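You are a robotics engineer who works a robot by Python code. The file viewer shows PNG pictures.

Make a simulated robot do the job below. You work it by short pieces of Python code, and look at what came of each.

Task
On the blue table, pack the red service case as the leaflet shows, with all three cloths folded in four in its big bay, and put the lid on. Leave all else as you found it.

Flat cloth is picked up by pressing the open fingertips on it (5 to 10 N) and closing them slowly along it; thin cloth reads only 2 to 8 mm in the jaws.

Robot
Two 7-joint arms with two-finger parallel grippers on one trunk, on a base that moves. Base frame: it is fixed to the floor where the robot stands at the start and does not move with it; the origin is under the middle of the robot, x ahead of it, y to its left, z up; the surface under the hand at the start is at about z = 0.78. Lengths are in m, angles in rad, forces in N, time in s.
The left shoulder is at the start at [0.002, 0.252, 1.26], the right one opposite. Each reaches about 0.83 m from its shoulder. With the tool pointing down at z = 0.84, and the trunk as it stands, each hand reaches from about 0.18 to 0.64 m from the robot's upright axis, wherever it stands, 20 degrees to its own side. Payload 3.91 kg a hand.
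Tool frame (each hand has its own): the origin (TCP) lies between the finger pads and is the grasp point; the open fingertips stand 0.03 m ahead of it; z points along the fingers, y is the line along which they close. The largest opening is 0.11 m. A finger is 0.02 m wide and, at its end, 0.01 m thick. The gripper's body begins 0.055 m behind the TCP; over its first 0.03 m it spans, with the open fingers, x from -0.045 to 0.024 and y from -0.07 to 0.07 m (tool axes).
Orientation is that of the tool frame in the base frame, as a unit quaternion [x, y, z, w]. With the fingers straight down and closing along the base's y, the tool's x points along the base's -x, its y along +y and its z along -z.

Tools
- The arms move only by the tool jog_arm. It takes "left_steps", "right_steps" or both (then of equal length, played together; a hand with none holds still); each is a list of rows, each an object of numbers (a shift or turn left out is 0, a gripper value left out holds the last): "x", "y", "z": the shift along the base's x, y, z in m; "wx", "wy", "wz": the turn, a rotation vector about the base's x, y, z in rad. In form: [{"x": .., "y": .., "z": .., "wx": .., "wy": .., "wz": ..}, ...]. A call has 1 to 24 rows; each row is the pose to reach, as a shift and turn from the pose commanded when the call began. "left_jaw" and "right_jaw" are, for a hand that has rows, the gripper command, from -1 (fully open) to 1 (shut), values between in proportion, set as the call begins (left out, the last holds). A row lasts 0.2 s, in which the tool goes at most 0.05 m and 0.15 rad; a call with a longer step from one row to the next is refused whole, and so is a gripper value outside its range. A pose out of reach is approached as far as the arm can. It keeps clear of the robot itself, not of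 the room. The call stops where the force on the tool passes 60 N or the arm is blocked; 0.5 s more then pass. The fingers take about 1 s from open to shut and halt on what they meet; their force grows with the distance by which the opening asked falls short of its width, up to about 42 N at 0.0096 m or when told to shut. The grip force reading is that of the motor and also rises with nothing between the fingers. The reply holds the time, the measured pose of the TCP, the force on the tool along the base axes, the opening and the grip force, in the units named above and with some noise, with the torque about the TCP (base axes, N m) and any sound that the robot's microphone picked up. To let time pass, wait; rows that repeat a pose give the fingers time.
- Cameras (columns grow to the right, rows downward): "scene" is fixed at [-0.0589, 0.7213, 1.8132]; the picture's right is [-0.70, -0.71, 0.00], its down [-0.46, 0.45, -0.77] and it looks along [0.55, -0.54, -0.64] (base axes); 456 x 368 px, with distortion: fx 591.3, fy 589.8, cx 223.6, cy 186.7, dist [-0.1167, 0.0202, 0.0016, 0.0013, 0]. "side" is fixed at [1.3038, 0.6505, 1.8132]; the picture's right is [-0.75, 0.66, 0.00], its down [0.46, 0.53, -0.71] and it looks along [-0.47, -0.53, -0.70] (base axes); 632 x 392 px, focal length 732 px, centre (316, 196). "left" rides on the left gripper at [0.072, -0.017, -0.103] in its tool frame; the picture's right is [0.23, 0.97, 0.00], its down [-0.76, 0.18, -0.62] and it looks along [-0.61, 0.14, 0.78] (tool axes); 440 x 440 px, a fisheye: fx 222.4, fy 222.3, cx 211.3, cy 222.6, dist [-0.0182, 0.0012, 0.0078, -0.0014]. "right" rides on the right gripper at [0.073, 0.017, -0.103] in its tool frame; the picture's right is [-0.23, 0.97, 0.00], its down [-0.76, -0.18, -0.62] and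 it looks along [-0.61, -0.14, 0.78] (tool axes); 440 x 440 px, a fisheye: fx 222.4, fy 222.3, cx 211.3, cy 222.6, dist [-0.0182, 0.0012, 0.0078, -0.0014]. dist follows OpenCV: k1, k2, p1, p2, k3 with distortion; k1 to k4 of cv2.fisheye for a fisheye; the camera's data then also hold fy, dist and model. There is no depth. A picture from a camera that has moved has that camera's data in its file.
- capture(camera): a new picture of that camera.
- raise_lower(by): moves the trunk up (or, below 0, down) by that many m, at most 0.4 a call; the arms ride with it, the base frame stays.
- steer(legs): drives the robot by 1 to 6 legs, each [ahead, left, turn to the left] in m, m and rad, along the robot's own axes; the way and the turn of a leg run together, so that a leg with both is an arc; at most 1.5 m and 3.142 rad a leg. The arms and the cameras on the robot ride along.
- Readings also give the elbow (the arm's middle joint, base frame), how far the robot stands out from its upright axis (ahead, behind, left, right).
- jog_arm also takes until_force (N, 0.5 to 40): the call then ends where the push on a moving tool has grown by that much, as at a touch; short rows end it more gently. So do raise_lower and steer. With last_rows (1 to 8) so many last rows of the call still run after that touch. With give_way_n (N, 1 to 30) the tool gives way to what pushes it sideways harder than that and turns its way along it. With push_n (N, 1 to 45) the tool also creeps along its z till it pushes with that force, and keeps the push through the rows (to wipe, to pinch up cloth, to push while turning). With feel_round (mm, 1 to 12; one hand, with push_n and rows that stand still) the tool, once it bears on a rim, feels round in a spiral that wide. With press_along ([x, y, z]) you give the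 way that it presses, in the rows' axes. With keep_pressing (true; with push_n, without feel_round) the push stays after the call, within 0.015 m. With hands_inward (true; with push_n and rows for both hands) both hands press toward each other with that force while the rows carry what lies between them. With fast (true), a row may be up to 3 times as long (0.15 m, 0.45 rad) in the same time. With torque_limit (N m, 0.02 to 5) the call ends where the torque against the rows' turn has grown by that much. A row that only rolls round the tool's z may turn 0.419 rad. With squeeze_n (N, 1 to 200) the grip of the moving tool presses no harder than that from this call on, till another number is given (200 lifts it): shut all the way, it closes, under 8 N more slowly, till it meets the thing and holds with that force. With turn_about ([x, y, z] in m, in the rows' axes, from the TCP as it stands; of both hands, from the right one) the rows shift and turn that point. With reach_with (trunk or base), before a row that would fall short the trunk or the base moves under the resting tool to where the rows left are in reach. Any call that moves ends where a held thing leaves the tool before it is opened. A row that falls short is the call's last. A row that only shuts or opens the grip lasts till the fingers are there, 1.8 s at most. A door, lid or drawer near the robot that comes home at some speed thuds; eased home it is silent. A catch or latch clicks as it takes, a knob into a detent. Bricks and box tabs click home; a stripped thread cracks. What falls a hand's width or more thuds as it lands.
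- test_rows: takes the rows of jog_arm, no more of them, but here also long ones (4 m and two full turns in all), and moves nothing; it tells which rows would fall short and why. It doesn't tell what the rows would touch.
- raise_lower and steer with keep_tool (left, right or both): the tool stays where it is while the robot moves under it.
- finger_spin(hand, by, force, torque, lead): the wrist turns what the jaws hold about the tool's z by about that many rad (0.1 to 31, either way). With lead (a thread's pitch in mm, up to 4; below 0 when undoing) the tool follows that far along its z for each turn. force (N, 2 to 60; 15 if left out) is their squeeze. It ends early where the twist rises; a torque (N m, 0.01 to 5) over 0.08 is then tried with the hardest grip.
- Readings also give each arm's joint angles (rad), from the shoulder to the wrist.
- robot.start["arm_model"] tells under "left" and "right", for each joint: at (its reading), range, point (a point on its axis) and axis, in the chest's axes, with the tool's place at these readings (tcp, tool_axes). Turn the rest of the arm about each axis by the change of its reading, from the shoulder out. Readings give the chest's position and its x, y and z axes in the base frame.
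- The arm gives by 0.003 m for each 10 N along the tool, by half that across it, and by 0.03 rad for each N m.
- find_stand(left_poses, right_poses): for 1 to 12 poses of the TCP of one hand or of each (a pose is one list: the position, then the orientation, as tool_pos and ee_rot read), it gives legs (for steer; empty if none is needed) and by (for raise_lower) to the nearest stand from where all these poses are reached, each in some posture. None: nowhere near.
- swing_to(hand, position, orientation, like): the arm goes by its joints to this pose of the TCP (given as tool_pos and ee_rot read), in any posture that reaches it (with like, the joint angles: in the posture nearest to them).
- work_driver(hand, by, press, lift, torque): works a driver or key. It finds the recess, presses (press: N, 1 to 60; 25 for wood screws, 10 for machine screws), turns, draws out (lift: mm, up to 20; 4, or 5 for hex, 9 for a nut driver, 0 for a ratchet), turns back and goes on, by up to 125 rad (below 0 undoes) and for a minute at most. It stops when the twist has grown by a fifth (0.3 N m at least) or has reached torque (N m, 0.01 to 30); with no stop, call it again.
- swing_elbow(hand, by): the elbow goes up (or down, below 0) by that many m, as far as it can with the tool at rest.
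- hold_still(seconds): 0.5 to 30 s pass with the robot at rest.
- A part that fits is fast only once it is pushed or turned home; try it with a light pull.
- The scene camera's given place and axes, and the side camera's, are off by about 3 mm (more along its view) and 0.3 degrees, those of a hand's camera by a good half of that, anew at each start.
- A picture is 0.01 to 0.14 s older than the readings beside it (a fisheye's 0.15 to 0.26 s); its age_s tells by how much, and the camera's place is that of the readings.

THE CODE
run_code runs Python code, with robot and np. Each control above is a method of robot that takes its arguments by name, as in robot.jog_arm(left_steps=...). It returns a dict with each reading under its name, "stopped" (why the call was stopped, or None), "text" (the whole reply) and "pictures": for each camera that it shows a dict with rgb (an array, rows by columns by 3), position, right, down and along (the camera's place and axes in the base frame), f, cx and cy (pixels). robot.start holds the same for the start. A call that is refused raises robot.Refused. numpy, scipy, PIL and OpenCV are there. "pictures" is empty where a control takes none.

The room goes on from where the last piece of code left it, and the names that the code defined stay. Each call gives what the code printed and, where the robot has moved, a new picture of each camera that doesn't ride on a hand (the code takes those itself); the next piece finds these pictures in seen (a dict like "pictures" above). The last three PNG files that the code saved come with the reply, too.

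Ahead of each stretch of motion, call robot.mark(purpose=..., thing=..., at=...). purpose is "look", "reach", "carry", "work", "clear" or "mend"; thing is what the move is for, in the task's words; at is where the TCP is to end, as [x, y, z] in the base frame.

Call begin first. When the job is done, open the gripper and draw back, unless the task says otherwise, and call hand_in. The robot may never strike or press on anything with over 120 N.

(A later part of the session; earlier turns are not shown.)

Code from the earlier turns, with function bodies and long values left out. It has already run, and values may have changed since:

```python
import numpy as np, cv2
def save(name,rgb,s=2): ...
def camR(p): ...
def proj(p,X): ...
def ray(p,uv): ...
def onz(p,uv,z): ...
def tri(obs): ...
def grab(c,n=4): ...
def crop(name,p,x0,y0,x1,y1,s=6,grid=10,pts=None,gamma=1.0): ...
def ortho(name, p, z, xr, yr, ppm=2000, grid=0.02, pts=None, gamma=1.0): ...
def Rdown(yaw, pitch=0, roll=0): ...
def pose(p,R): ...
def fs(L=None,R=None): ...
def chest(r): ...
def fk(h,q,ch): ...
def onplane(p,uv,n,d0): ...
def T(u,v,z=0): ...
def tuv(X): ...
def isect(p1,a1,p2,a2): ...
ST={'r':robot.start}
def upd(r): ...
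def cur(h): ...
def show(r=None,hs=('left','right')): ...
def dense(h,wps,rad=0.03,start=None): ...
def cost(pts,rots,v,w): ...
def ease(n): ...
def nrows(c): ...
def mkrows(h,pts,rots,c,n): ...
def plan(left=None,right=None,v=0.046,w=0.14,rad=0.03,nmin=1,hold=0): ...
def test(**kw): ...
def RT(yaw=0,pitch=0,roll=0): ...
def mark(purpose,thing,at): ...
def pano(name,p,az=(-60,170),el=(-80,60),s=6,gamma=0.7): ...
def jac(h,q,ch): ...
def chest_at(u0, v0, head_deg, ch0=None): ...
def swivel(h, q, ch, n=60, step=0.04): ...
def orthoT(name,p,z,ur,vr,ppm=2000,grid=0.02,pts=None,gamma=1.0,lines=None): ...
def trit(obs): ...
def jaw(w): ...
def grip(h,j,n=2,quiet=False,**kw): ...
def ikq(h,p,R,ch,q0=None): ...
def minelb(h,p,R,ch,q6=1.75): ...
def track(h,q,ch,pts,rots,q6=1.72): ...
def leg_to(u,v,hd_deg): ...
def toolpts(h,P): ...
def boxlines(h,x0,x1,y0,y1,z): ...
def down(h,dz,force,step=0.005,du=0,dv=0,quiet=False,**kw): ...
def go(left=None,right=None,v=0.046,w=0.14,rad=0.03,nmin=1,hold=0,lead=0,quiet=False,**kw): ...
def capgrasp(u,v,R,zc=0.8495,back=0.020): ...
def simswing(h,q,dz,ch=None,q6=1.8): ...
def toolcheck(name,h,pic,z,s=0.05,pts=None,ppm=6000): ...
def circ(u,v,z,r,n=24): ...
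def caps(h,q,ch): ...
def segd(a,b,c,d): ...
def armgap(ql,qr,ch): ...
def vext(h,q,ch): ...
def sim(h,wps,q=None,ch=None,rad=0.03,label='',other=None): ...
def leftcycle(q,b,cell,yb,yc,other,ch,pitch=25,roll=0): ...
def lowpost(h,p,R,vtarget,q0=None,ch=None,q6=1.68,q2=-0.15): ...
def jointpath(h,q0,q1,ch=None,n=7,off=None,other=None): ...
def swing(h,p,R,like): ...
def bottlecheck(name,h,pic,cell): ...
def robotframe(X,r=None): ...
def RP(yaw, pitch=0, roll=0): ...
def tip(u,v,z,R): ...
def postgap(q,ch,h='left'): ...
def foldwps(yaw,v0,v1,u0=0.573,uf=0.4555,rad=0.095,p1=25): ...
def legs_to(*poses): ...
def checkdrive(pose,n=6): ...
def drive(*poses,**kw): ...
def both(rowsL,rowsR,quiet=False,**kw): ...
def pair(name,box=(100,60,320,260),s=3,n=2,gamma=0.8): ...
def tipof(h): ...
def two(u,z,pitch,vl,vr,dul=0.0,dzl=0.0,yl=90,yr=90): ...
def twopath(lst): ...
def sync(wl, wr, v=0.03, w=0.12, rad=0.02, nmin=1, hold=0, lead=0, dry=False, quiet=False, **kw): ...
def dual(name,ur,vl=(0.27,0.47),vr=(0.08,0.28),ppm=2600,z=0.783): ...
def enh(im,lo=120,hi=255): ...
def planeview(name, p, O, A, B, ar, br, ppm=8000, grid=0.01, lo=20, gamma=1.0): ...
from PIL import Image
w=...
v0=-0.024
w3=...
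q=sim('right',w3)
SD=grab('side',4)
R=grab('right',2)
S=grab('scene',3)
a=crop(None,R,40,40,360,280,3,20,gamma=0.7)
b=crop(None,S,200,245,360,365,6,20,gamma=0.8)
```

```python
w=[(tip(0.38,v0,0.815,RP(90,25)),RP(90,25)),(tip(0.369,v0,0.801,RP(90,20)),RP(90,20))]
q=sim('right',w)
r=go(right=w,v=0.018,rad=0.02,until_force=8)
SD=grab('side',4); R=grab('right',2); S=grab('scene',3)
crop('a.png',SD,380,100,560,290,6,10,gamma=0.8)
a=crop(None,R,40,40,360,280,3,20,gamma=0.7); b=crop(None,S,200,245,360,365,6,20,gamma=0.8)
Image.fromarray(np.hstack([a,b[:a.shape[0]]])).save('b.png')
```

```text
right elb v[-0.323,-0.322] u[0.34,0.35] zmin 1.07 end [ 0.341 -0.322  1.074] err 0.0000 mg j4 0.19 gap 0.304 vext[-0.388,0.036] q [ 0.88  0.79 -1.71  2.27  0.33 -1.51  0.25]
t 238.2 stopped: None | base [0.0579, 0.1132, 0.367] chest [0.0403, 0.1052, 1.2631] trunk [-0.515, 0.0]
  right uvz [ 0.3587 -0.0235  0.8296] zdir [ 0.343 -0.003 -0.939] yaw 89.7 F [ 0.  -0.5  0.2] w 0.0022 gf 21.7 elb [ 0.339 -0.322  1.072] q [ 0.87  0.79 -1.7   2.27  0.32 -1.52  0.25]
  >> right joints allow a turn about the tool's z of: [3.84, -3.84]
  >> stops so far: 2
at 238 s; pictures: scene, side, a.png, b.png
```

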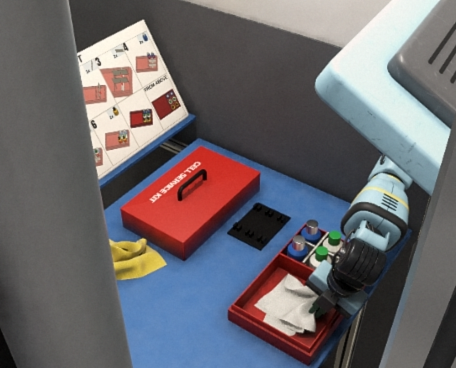

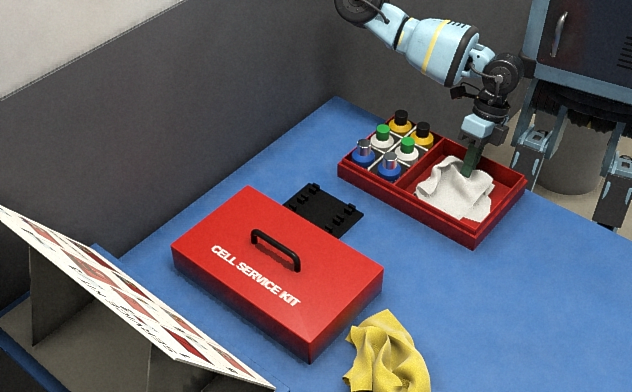

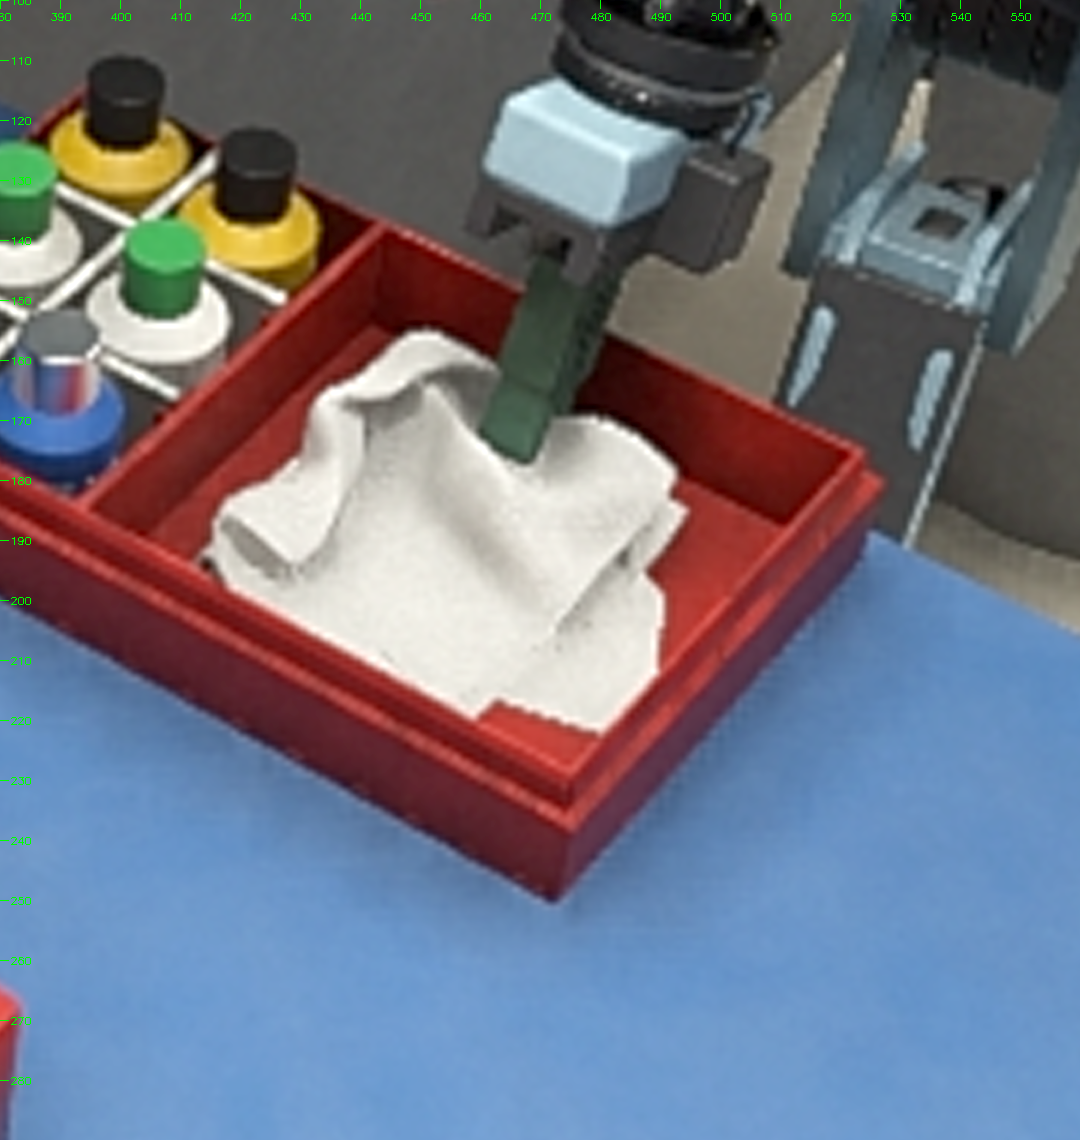

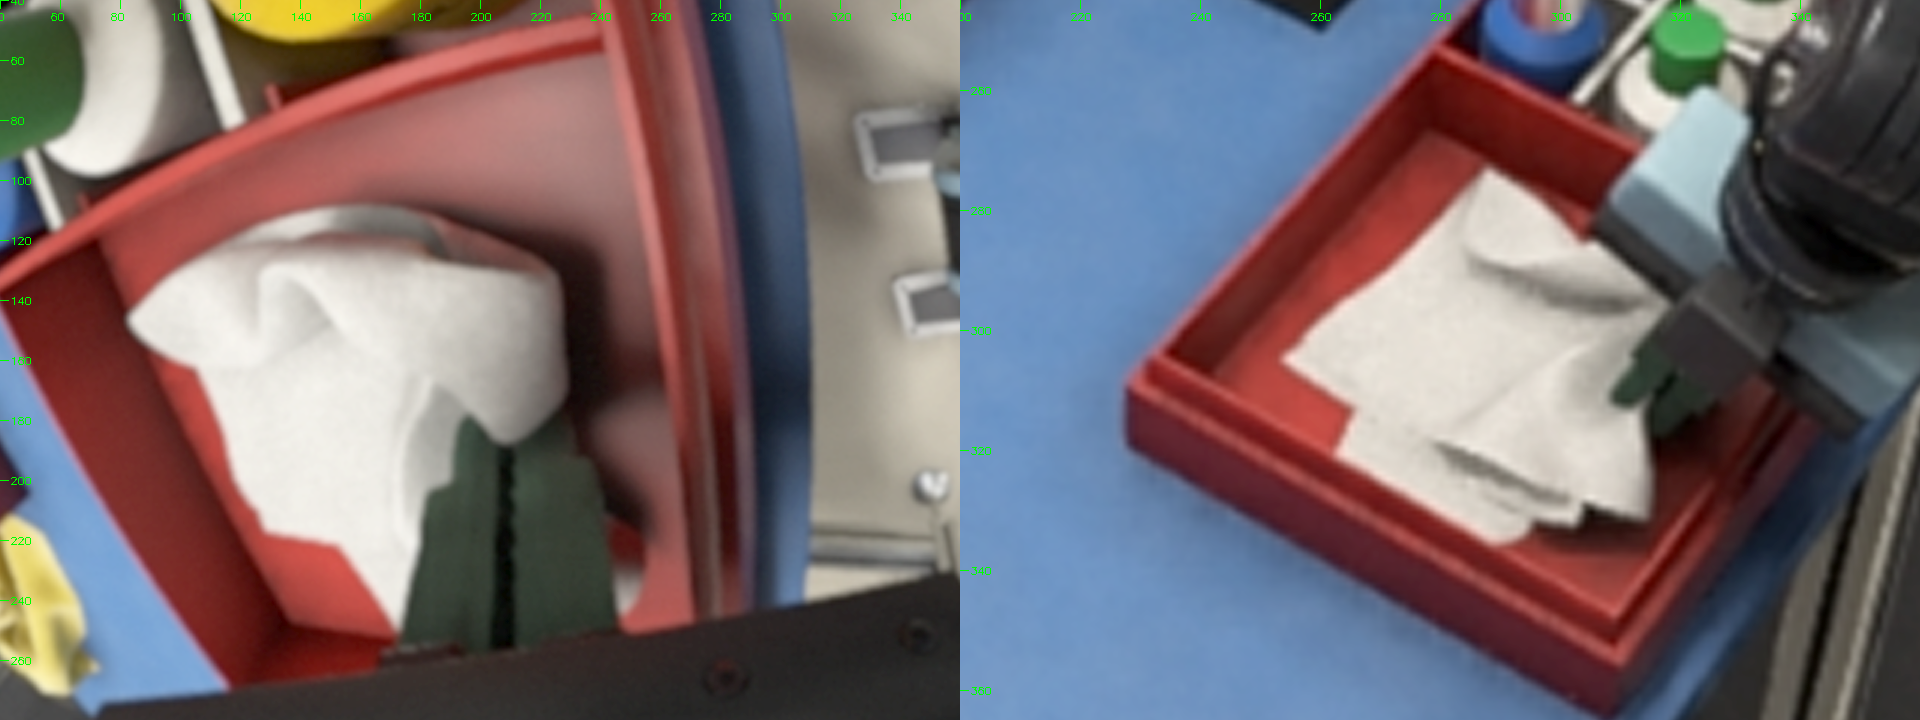

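```python
w=[(tip(0.366,v0,0.845,RP(90,15)),RP(90,15)),(tip(0.40,v0,0.895,RP(90,12)),RP(90,12))]
q=sim('right',w)
mark('clear','white cloth',w[-1][0])
r=go(right=w,v=0.025,rad=0.02,right_jaw=jaw(0.025))
SD=grab('side',4); R=grab('right',3); S=grab('scene',3)
crop('a.png',SD,380,100,560,290,6,10,gamma=0.9)
a=orthoT(None,R,0.795,(0.31,0.53),(-0.13,0.09),3270,0.02); b=crop(None,S,200,245,360,365,6,20,gamma=0.9)
Image.fromarray(np.hstack([a,b[:a.shape[0]]])).save('b.png')
```

```text
right elb v[-0.332,-0.322] u[0.34,0.37] zmin 1.07 end [ 0.369 -0.332  1.124] err 0.0000 mg j4 0.14 gap 0.304 vext[-0.397,0.037] q [ 1.07  0.86 -1.5   2.37  0.8  -1.6   0.13]
t 239.7 stopped: None | base [0.0579, 0.1132, 0.367] chest [0.0406, 0.1052, 1.2629] trunk [-0.515, 0.0]
  right uvz [ 0.3941 -0.0245  0.9243] zdir [ 0.208  0.002 -0.978] yaw 90.0 F [-0.3 -0.4 -0.1] w 0.0254 gf 0.1 elb [ 0.369 -0.333  1.126] q [ 1.08  0.86 -1.51  2.37  0.81 -1.6   0.13]
  >> right joints allow a turn about the tool's z of: [3.316, -3.665]
  >> stops so far: 2
at 240 s; pictures: scene, side, a.png, b.png
```

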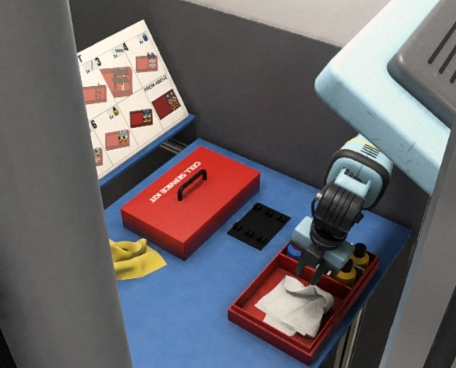

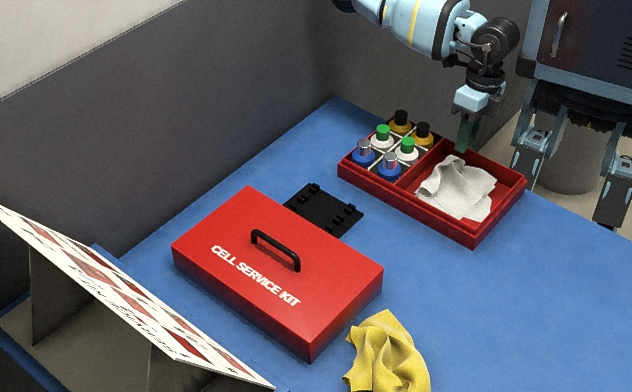

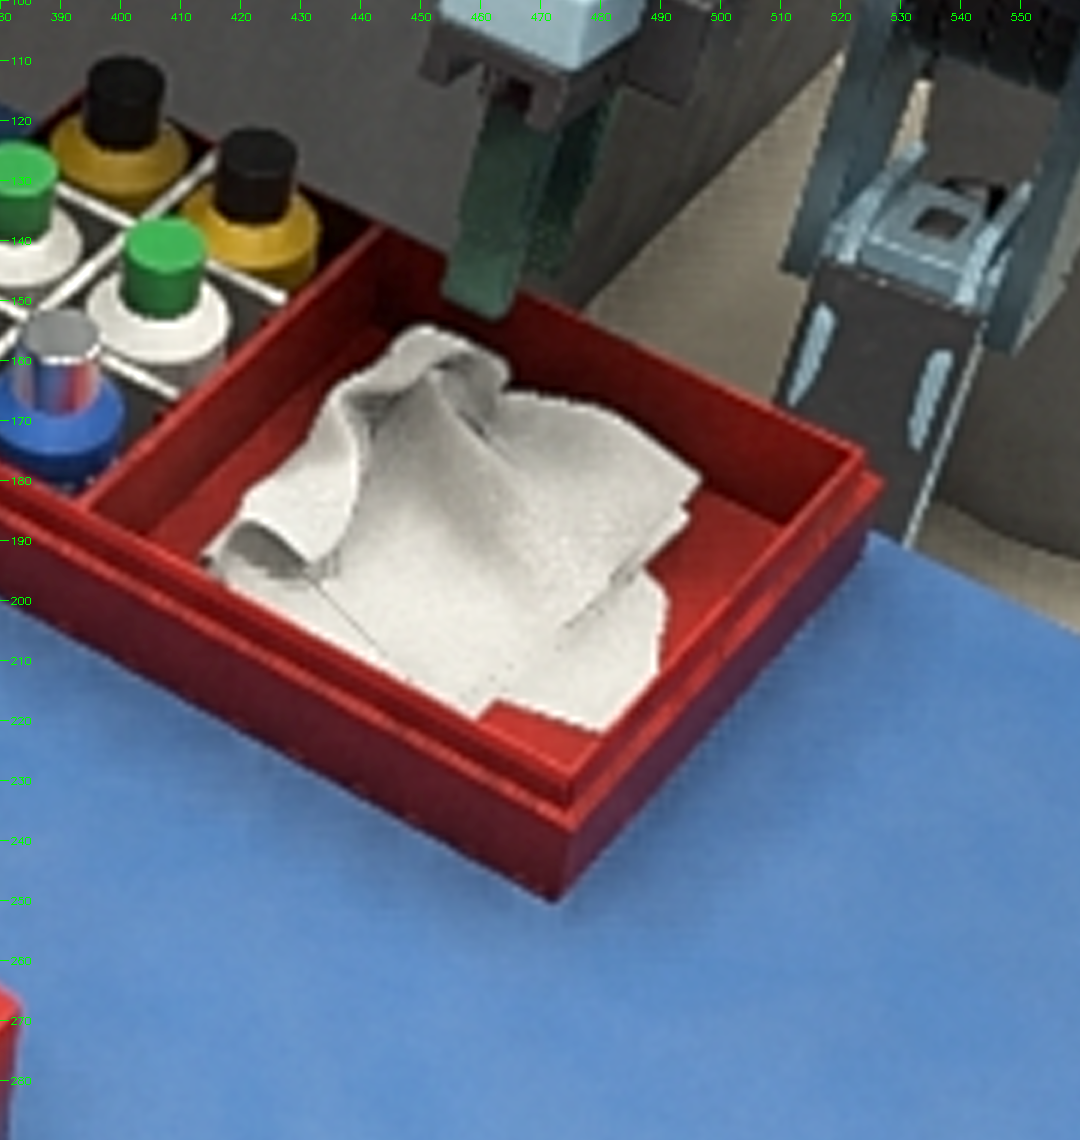

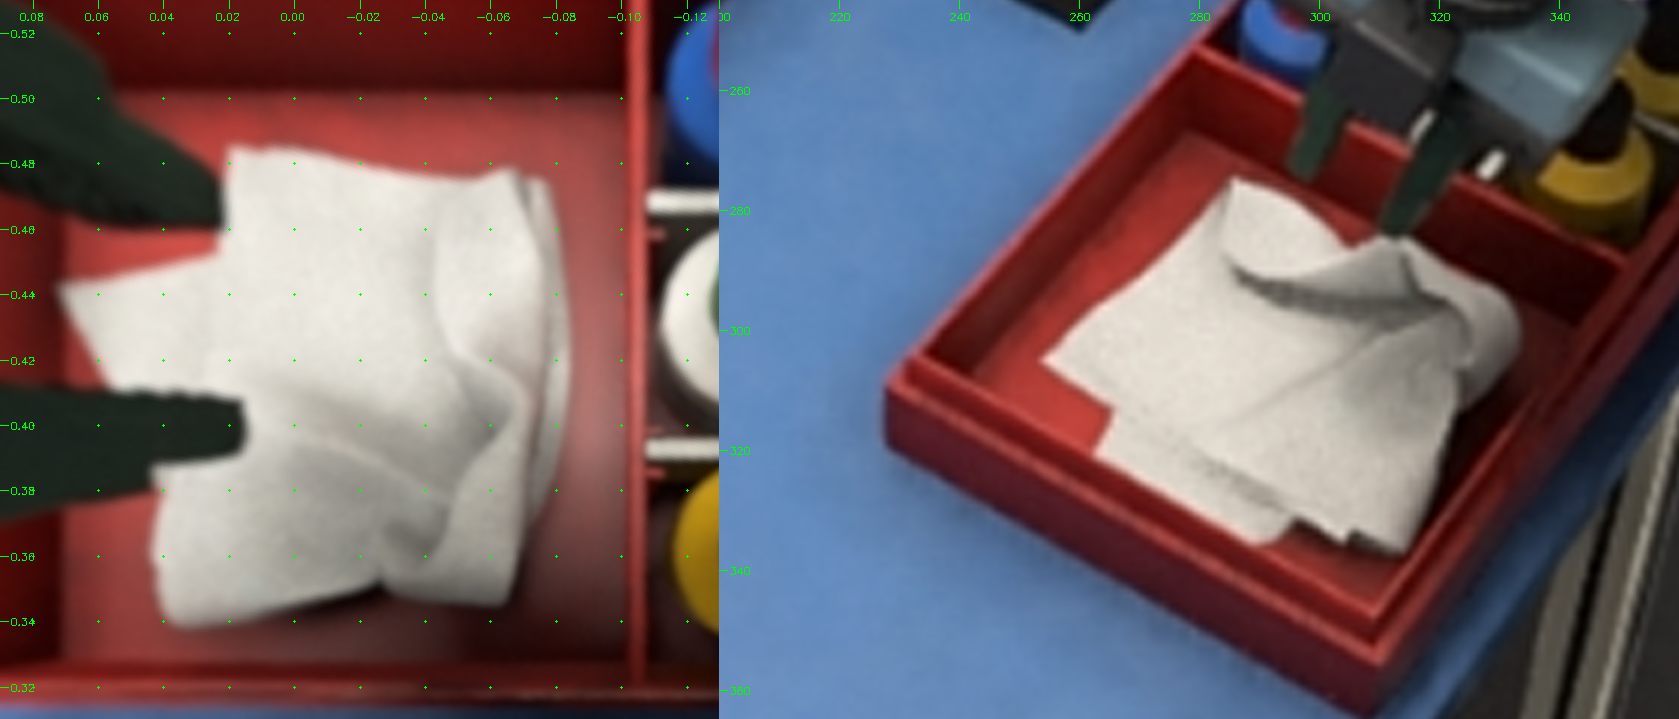

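```python
crop('a.png',R,100,60,340,260,6,10,gamma=0.9)
orthoT('b.png',R,0.788,(0.31,0.53),(-0.13,0.11),4500,0.02)
print(tuv(R['position']))
print('rim far-left',trit([(SD,(475,228)),(S,(233.5,305))]))
print('rim near-left',trit([(SD,(521,175.5)),(S,(309,347.5))]))
print('corner',tuv(onz(S,[(262.5,321),(254,305)],0.789)))
```

```text
[ 0.3561 -0.0968  1.0226]
rim far-left (array([0.5077, 0.0785, 0.8379]), [array([-1.2, -1.8]), array([-1.2,  1.4])])
rim near-left (array([0.327 , 0.0753, 0.8359]), [array([-0.9, -1.4]), array([-1. ,  1.3])])
corner [[0.455  0.0402 0.789 ]
 [0.4942 0.0149 0.789 ]]
at 240 s; pictures: a.png, b.png
```

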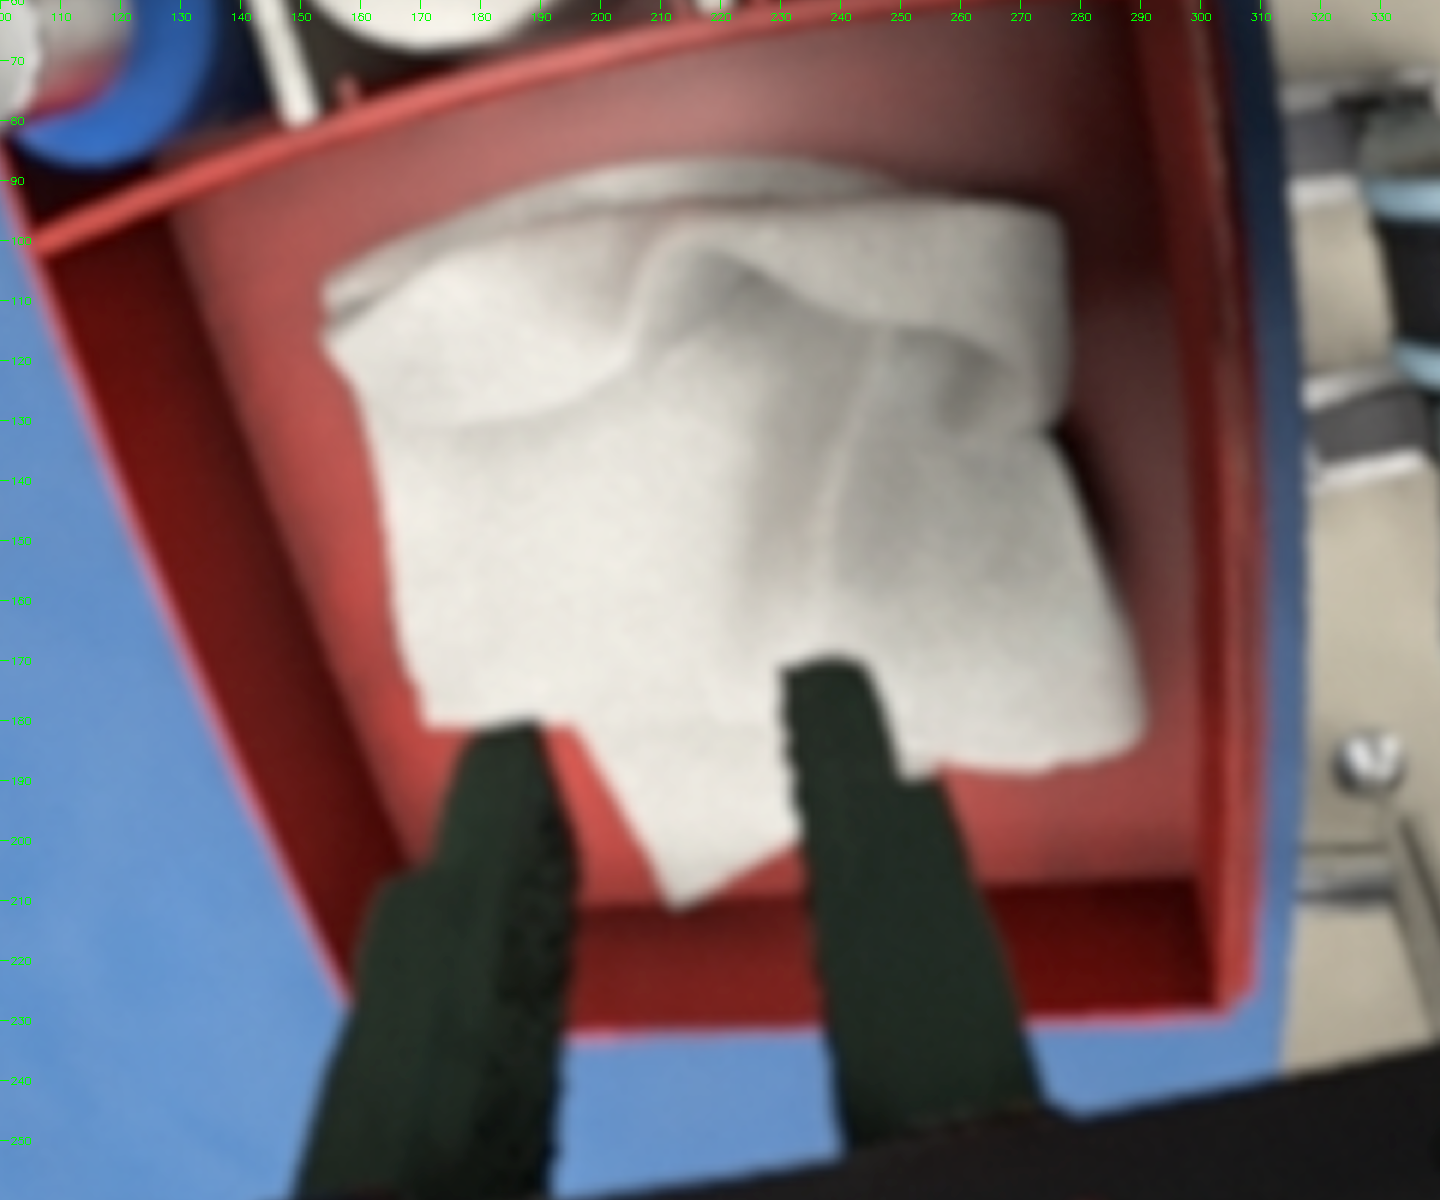

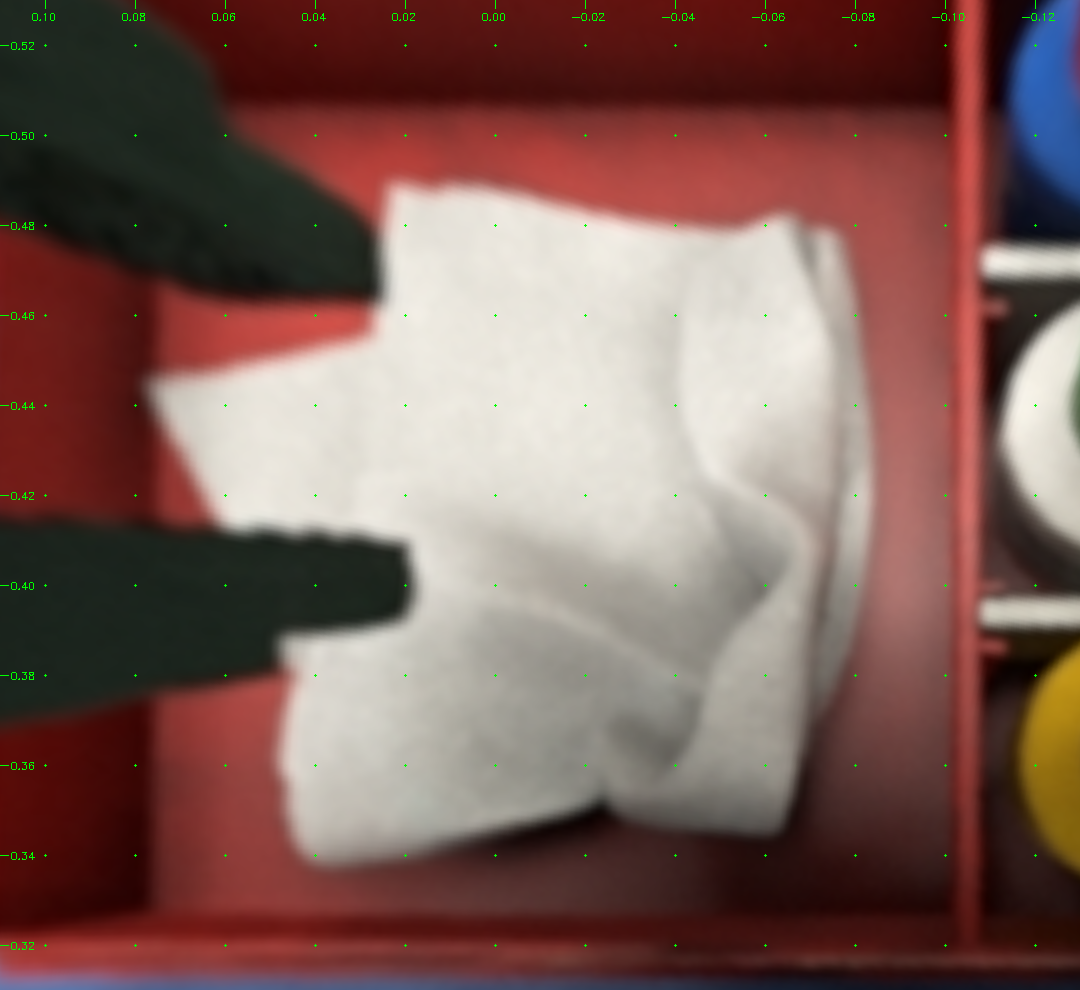

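```python
SD=grab('side',8); S=grab('scene',8)
a=orthoT(None,SD,0.789,(0.31,0.53),(-0.11,0.10),4000,0.02); b=orthoT(None,S,0.789,(0.31,0.53),(-0.11,0.10),4000,0.02)
Image.fromarray(np.hstack([enh(a,130,250),enh(b,130,250)])).save('a.png')
Y=grab('side',6)
a=crop(None,Y,335,300,445,392,9,10); b=crop(None,S,100,225,180,290,12.74,10)
Image.fromarray(np.hstack([a,b[:a.shape[0]]])).save('b.png')
```

```text
at 240 s; pictures: a.png
```

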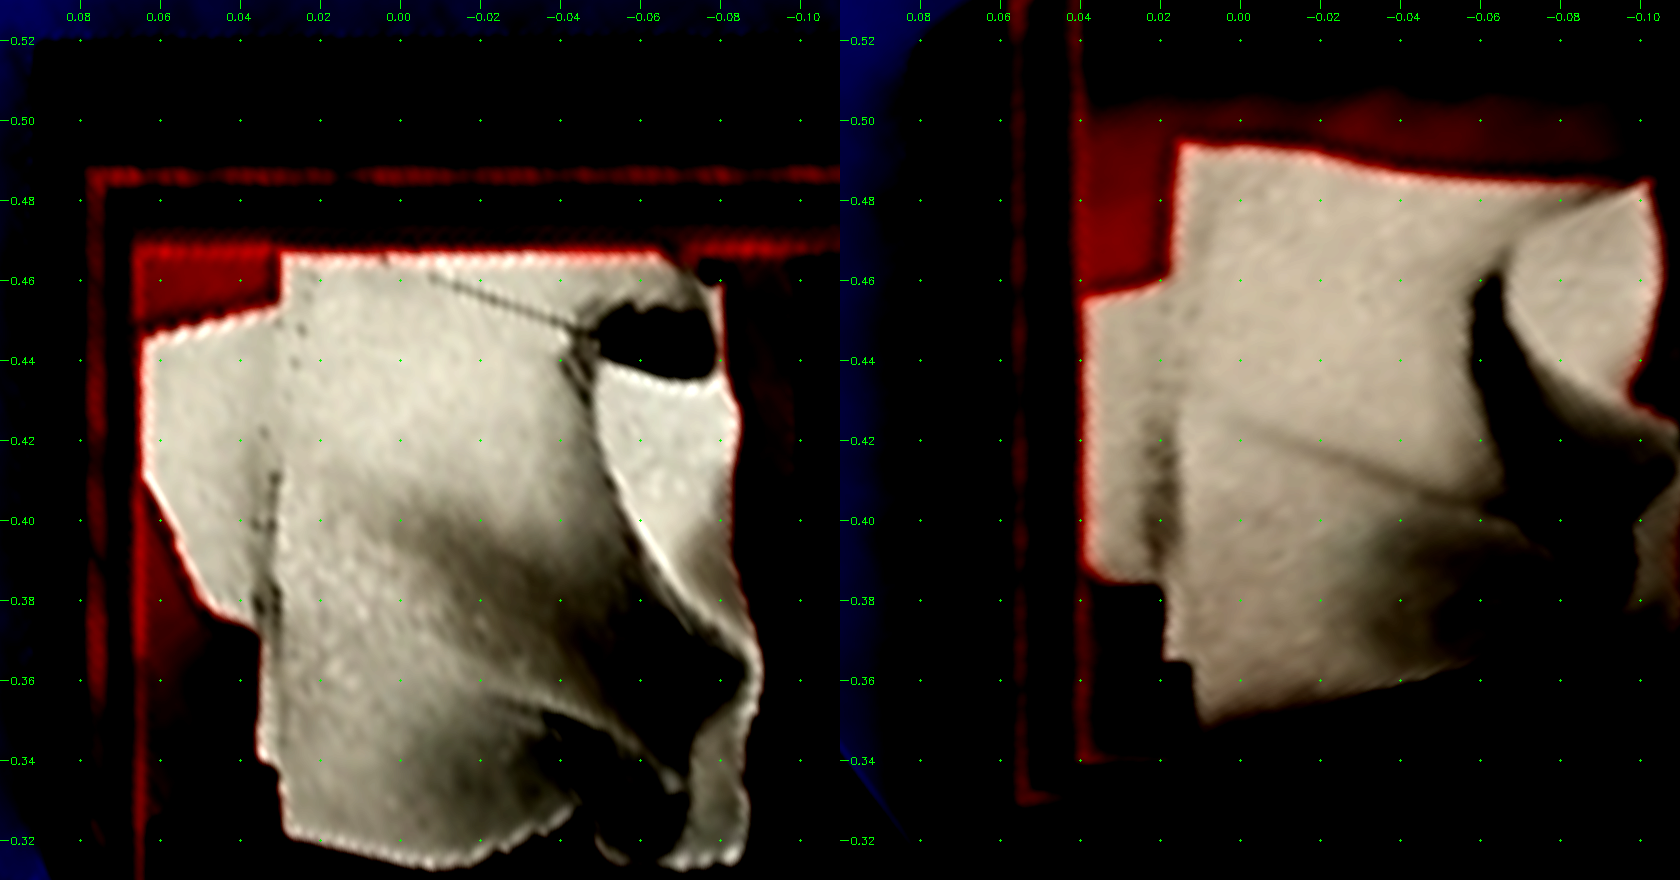

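```python
ql=ST['r']['left_joint angles']
RV=RP(90)
w=[(tip(0.416,0.045,0.86,RV),RV),(tip(0.416,0.045,0.79,RV),RV)]
q=sim('right',w)
for (u1,v1,z1,p,ro) in [(0.62,0.36,1.15,50,40),(0.64,0.34,1.15,55,35),(0.66,0.30,1.15,55,25)]:
    w2=[(tip(0.42,0.05,0.88,RP(90,8)),RP(90,8)),(tip(0.48,0.12,1.08,RP(90,40,10)),RP(90,40,10)),(tip(u1,v1,z1,RP(90,p,ro)),RP(90,p,ro))]
    q2=sim('right',w2,q=q)
    w3=[(tip(0.35,0.15,0.795,RP(90,20,10)),RP(90,20,10))]
    q3=sim('right',w3,q=q2)
```

```text
right elb v[-0.333,-0.255] u[0.37,0.39] zmin 1.07 end [ 0.383 -0.255  1.074] err 0.0000 mg j4 0.14 gap 0.267 vext[-0.398,0.105] q [ 1.    0.59 -1.54  1.88  0.91 -1.42 -0.03]
 right elb v[-0.260,-0.038] u[0.38,0.46] zmin 1.07 end [ 0.443 -0.038  1.228] err 0.0000 mg j4 0.21 gap 0.222 vext[-0.325,0.391] q [ 1.58 -0.03 -1.44  1.42  0.46 -1.26  0.51]
 right elb v[-0.157,-0.038] u[0.40,0.45] zmin 1.07 end [ 0.403 -0.157  1.07 ] err 0.0000 mg j2 0.37 gap 0.113 vext[-0.222,0.391] q [ 1.1   0.29 -1.91  2.    0.44 -1.44  0.6 ]
 right elb v[-0.260,-0.040] u[0.38,0.46] zmin 1.07 end [ 0.445 -0.04   1.236] err 0.0000 mg j4 0.21 gap 0.227 vext[-0.325,0.372] q [ 1.61 -0.02 -1.49  1.39  0.44 -1.31  0.49]
 right elb v[-0.157,-0.040] u[0.40,0.45] zmin 1.07 end [ 0.404 -0.157  1.072] err 0.0000 mg j2 0.38 gap 0.120 vext[-0.222,0.372] q [ 1.11  0.29 -1.92  2.    0.44 -1.44  0.61]
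 right elb v[-0.260,-0.060] u[0.38,0.46] zmin 1.07 end [ 0.451 -0.06   1.252] err 0.0000 mg j4 0.21 gap 0.238 vext[-0.325,0.336] q [ 1.66  0.04 -1.52  1.41  0.53 -1.35  0.33]
 right elb v[-0.157,-0.060] u[0.40,0.46] zmin 1.07 end [ 0.403 -0.157  1.071] err 0.0000 mg j2 0.44 gap 0.134 vext[-0.222,0.336] q [ 1.1   0.29 -1.92  2.    0.44 -1.44  0.61]
at 240 s; pictures: none, as the robot has not moved
```

```python
w=[(tip(0.416,0.045,0.85,RV),RV),(tip(0.416,0.046,0.803,RV),RV)]
mark('mend','white cloth',tip(0.416,0.046,0.788,RV))
r=go(right=w,v=0.03,rad=0.02,right_jaw=jaw(0.046),squeeze_n=200)
R=grab('right',3); SD=grab('side',3)
a=orthoT(None,R,0.789,(0.34,0.50),(-0.04,0.11),5000,0.01); b=crop(None,SD,440,150,540,250,8,10)
Image.fromarray(np.hstack([a[:800],b[:800]])).save('a.png')
```

```text
t 241.3 stopped: None | base [0.0579, 0.1132, 0.367] chest [0.0406, 0.1053, 1.2629] trunk [-0.515, 0.0]
  right uvz [0.4159 0.046  0.8327] zdir [ 0.001 -0.002 -1.   ] yaw 90.0 F [-0.2 -0.1 -0.1] w 0.0462 gf 0.0 elb [ 0.384 -0.256  1.077] q [ 1.    0.6  -1.52  1.91  0.92 -1.45 -0.02]
  >> right joints allow a turn about the tool's z of: [4.014, -3.316]
  >> stops so far: 2
Traceback (most recent call last):
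  File "code118", line 6, in <module>
    Image.fromarray(np.hstack([a[:800],b[:800]])).save('a.png')
                    ~~~~~~~~~^^^^^^^^^^^^^^^^^^^
ValueError: all the input array dimensions except for the concatenation axis must match exactly, but along dimension 0, the array at index 0 has size 799 and the array at index 1 has size 800
at 241 s; pictures: scene, side
```

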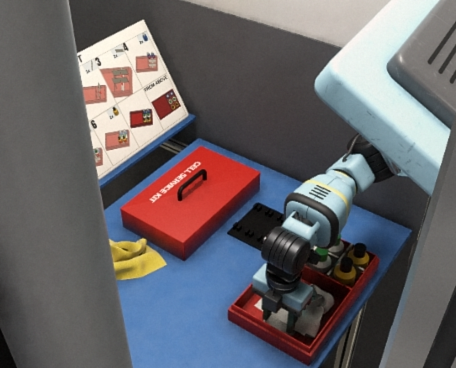

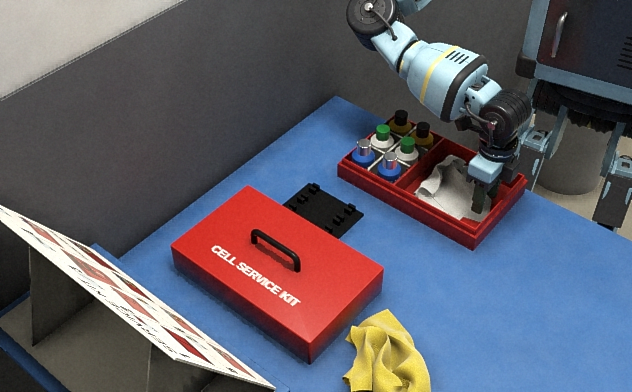

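```python
def hs(name,*ims):
    H=max(i.shape[0] for i in ims)
    Image.fromarray(np.hstack([np.pad(i,((0,H-i.shape[0]),(0,0),(0,0))) for i in ims])).save(name)
def footprint(h,w):
    p,Rr=cur(h); L_=[]
    for s in (1,-1):
        c=[tuv(p+Rr.apply([x,s*y,0.03])) for x,y in((-.01,w/2),(.01,w/2),(.01,w/2+.01),(-.01,w/2+.01))]
        L_+=[(c[i],c[(i+1)%4]) for i in range(4)]
    return L_
a=orthoT(None,R,0.789,(0.34,0.50),(-0.04,0.11),5000,0.01,lines=footprint('right',0.046),gamma=0.7)
hs('a.png',a,b)
```

```text
at 241 s; pictures: a.png
```

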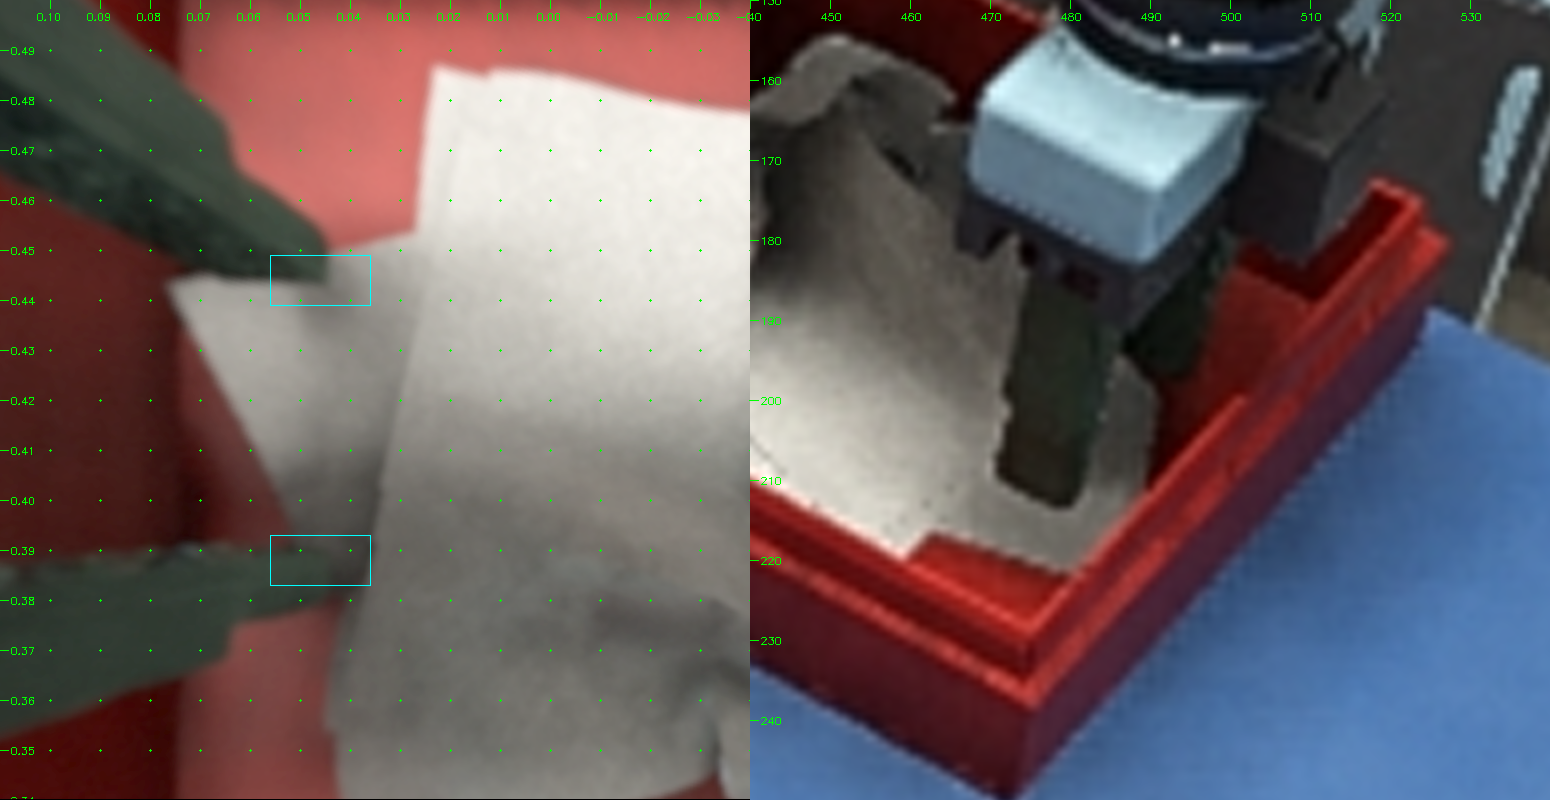

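```python
def pinch1(h,u,v,z,R,f=7,sq=7.5):
    go(**{h:[(tip(u,v,z,R),R)]},v=0.02,quiet=True)
    rows=[dict(z=-0.001) for i in range(4)]
    a=(rows,None) if h=='left' else (None,rows)
    both(*a,push_n=f,quiet=True); F=ST['r'][h+'_force'][2]; print('pressed',tipof(h),F)
    if F>4:
        a=([{},{}],None) if h=='left' else (None,[{},{}])
        both(*a,push_n=f,squeeze_n=sq,**{h+'_jaw':1.0})
pinch1('right',0.4155,0.0435,0.7915,RV)
R=grab('right',3); SD=grab('side',3)
a=orthoT(None,R,0.789,(0.34,0.50),(-0.04,0.11),5000,0.01,gamma=0.7); b=crop(None,SD,440,150,540,250,8,10)
hs('a.png',a,b)
```

```text
pressed [0.4154 0.0442 0.7861] 7.6
t 246.7 stopped: None | base [0.0579, 0.1132, 0.367] chest [0.0398, 0.1052, 1.2628] trunk [-0.515, 0.0]
  right uvz [0.4146 0.0445 0.8154] zdir [-0.001  0.004 -1.   ] yaw 90.3 F [-2.  -0.2  7.1] w 0.0 gf 0.8 elb [ 0.379 -0.256  1.07 ] q [ 0.98  0.59 -1.52  1.87  0.9  -1.42 -0.05]
  >> right joints allow a turn about the tool's z of: [4.014, -3.316]
  >> stops so far: 2
at 247 s; pictures: scene, side, a.png
```

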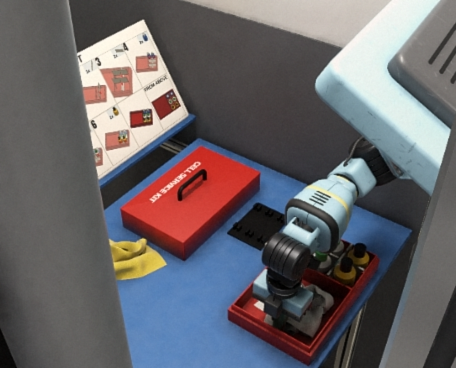

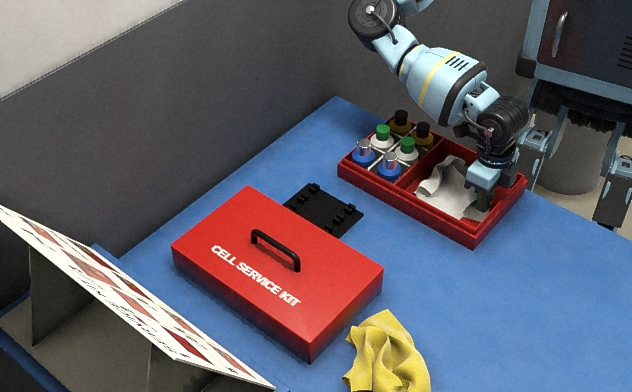

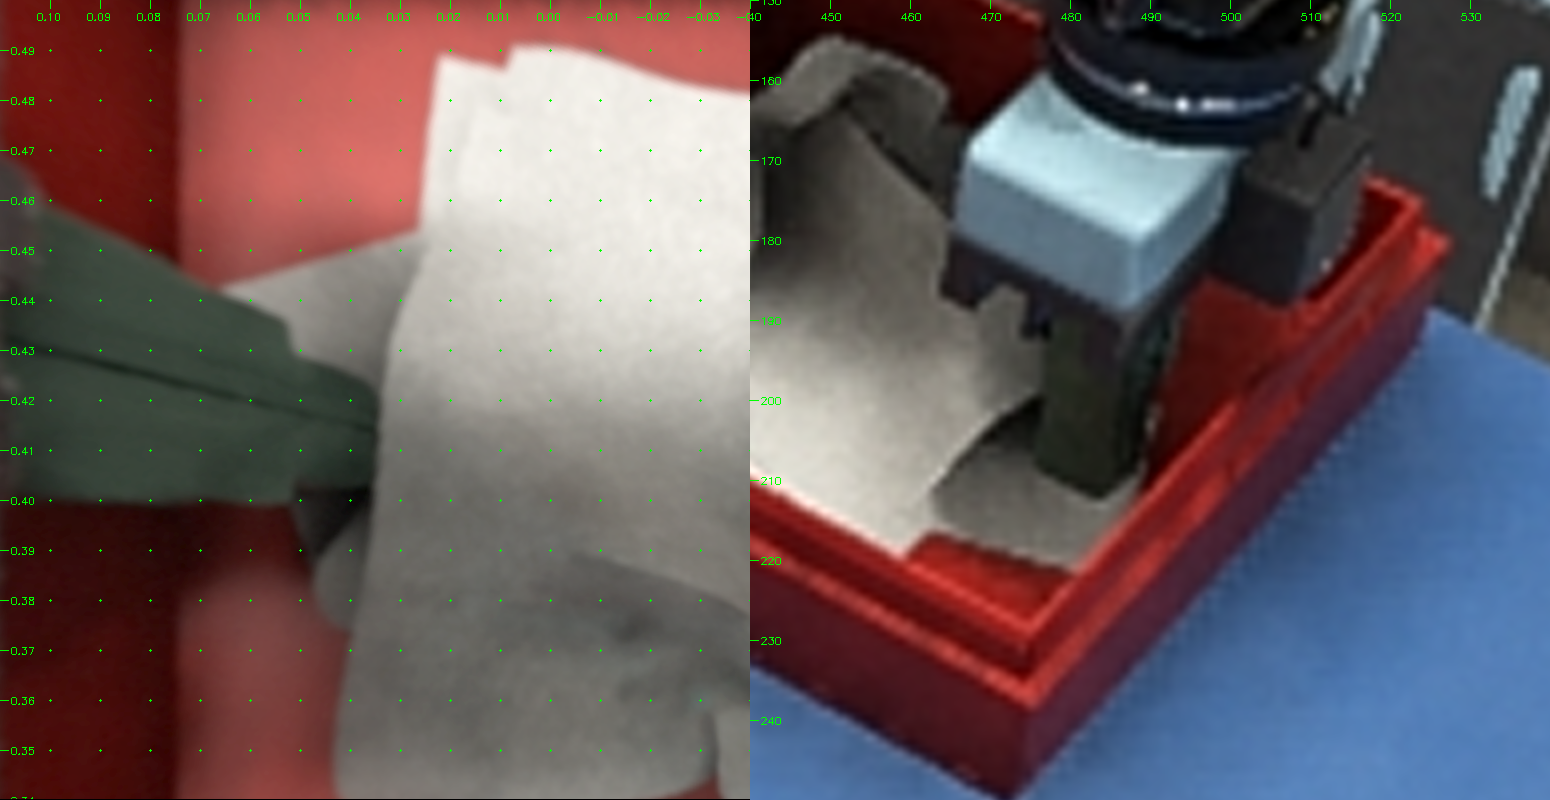

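```python
R0=RT(0)
w=[(tip(0.415,0.044,0.84,RV),RV),(tip(0.44,-0.02,0.855,RT(35)),RT(35)),(tip(0.452,-0.056,0.845,R0),R0),(tip(0.452,-0.056,0.832,R0),R0)]
q=sim('right',w)
mark('mend','white cloth',tip(0.452,-0.056,0.806,R0))
if test(right=w):
    r=go(right=w,v=0.03,rad=0.02,right_jaw=jaw(0.044),squeeze_n=200)
R=grab('right',3); SD=grab('side',3)
a=orthoT(None,R,0.81,(0.36,0.51),(-0.13,0.05),5000,0.01,lines=footprint('right',0.044),gamma=0.8); b=crop(None,SD,390,130,490,230,8,10)
hs('a.png',a,b)
```

```text
right elb v[-0.341,-0.256] u[0.33,0.39] zmin 1.07 end [ 0.334 -0.339  1.084] err 0.0000 mg j6 0.44 gap 0.269 vext[-0.406,0.104] q [ 0.81  0.86 -1.17  2.    0.95 -1.52  1.26]
14 rows: every row is in reach
t 250.1 stopped: None | base [0.0579, 0.1132, 0.367] chest [0.0402, 0.1052, 1.2628] trunk [-0.515, 0.0]
  right uvz [ 0.4525 -0.0569  0.8601] zdir [-0.002  0.    -1.   ] yaw -0.2 F [-0.4 -0.1 -0.2] w 0.0446 gf 0.0 elb [ 0.333 -0.339  1.081] q [ 0.8   0.85 -1.16  2.    0.95 -1.53  1.25]
  >> right joints allow a turn about the tool's z of: [2.269, -4.538]
  >> stops so far: 2
at 250 s; pictures: scene, side, a.png
```

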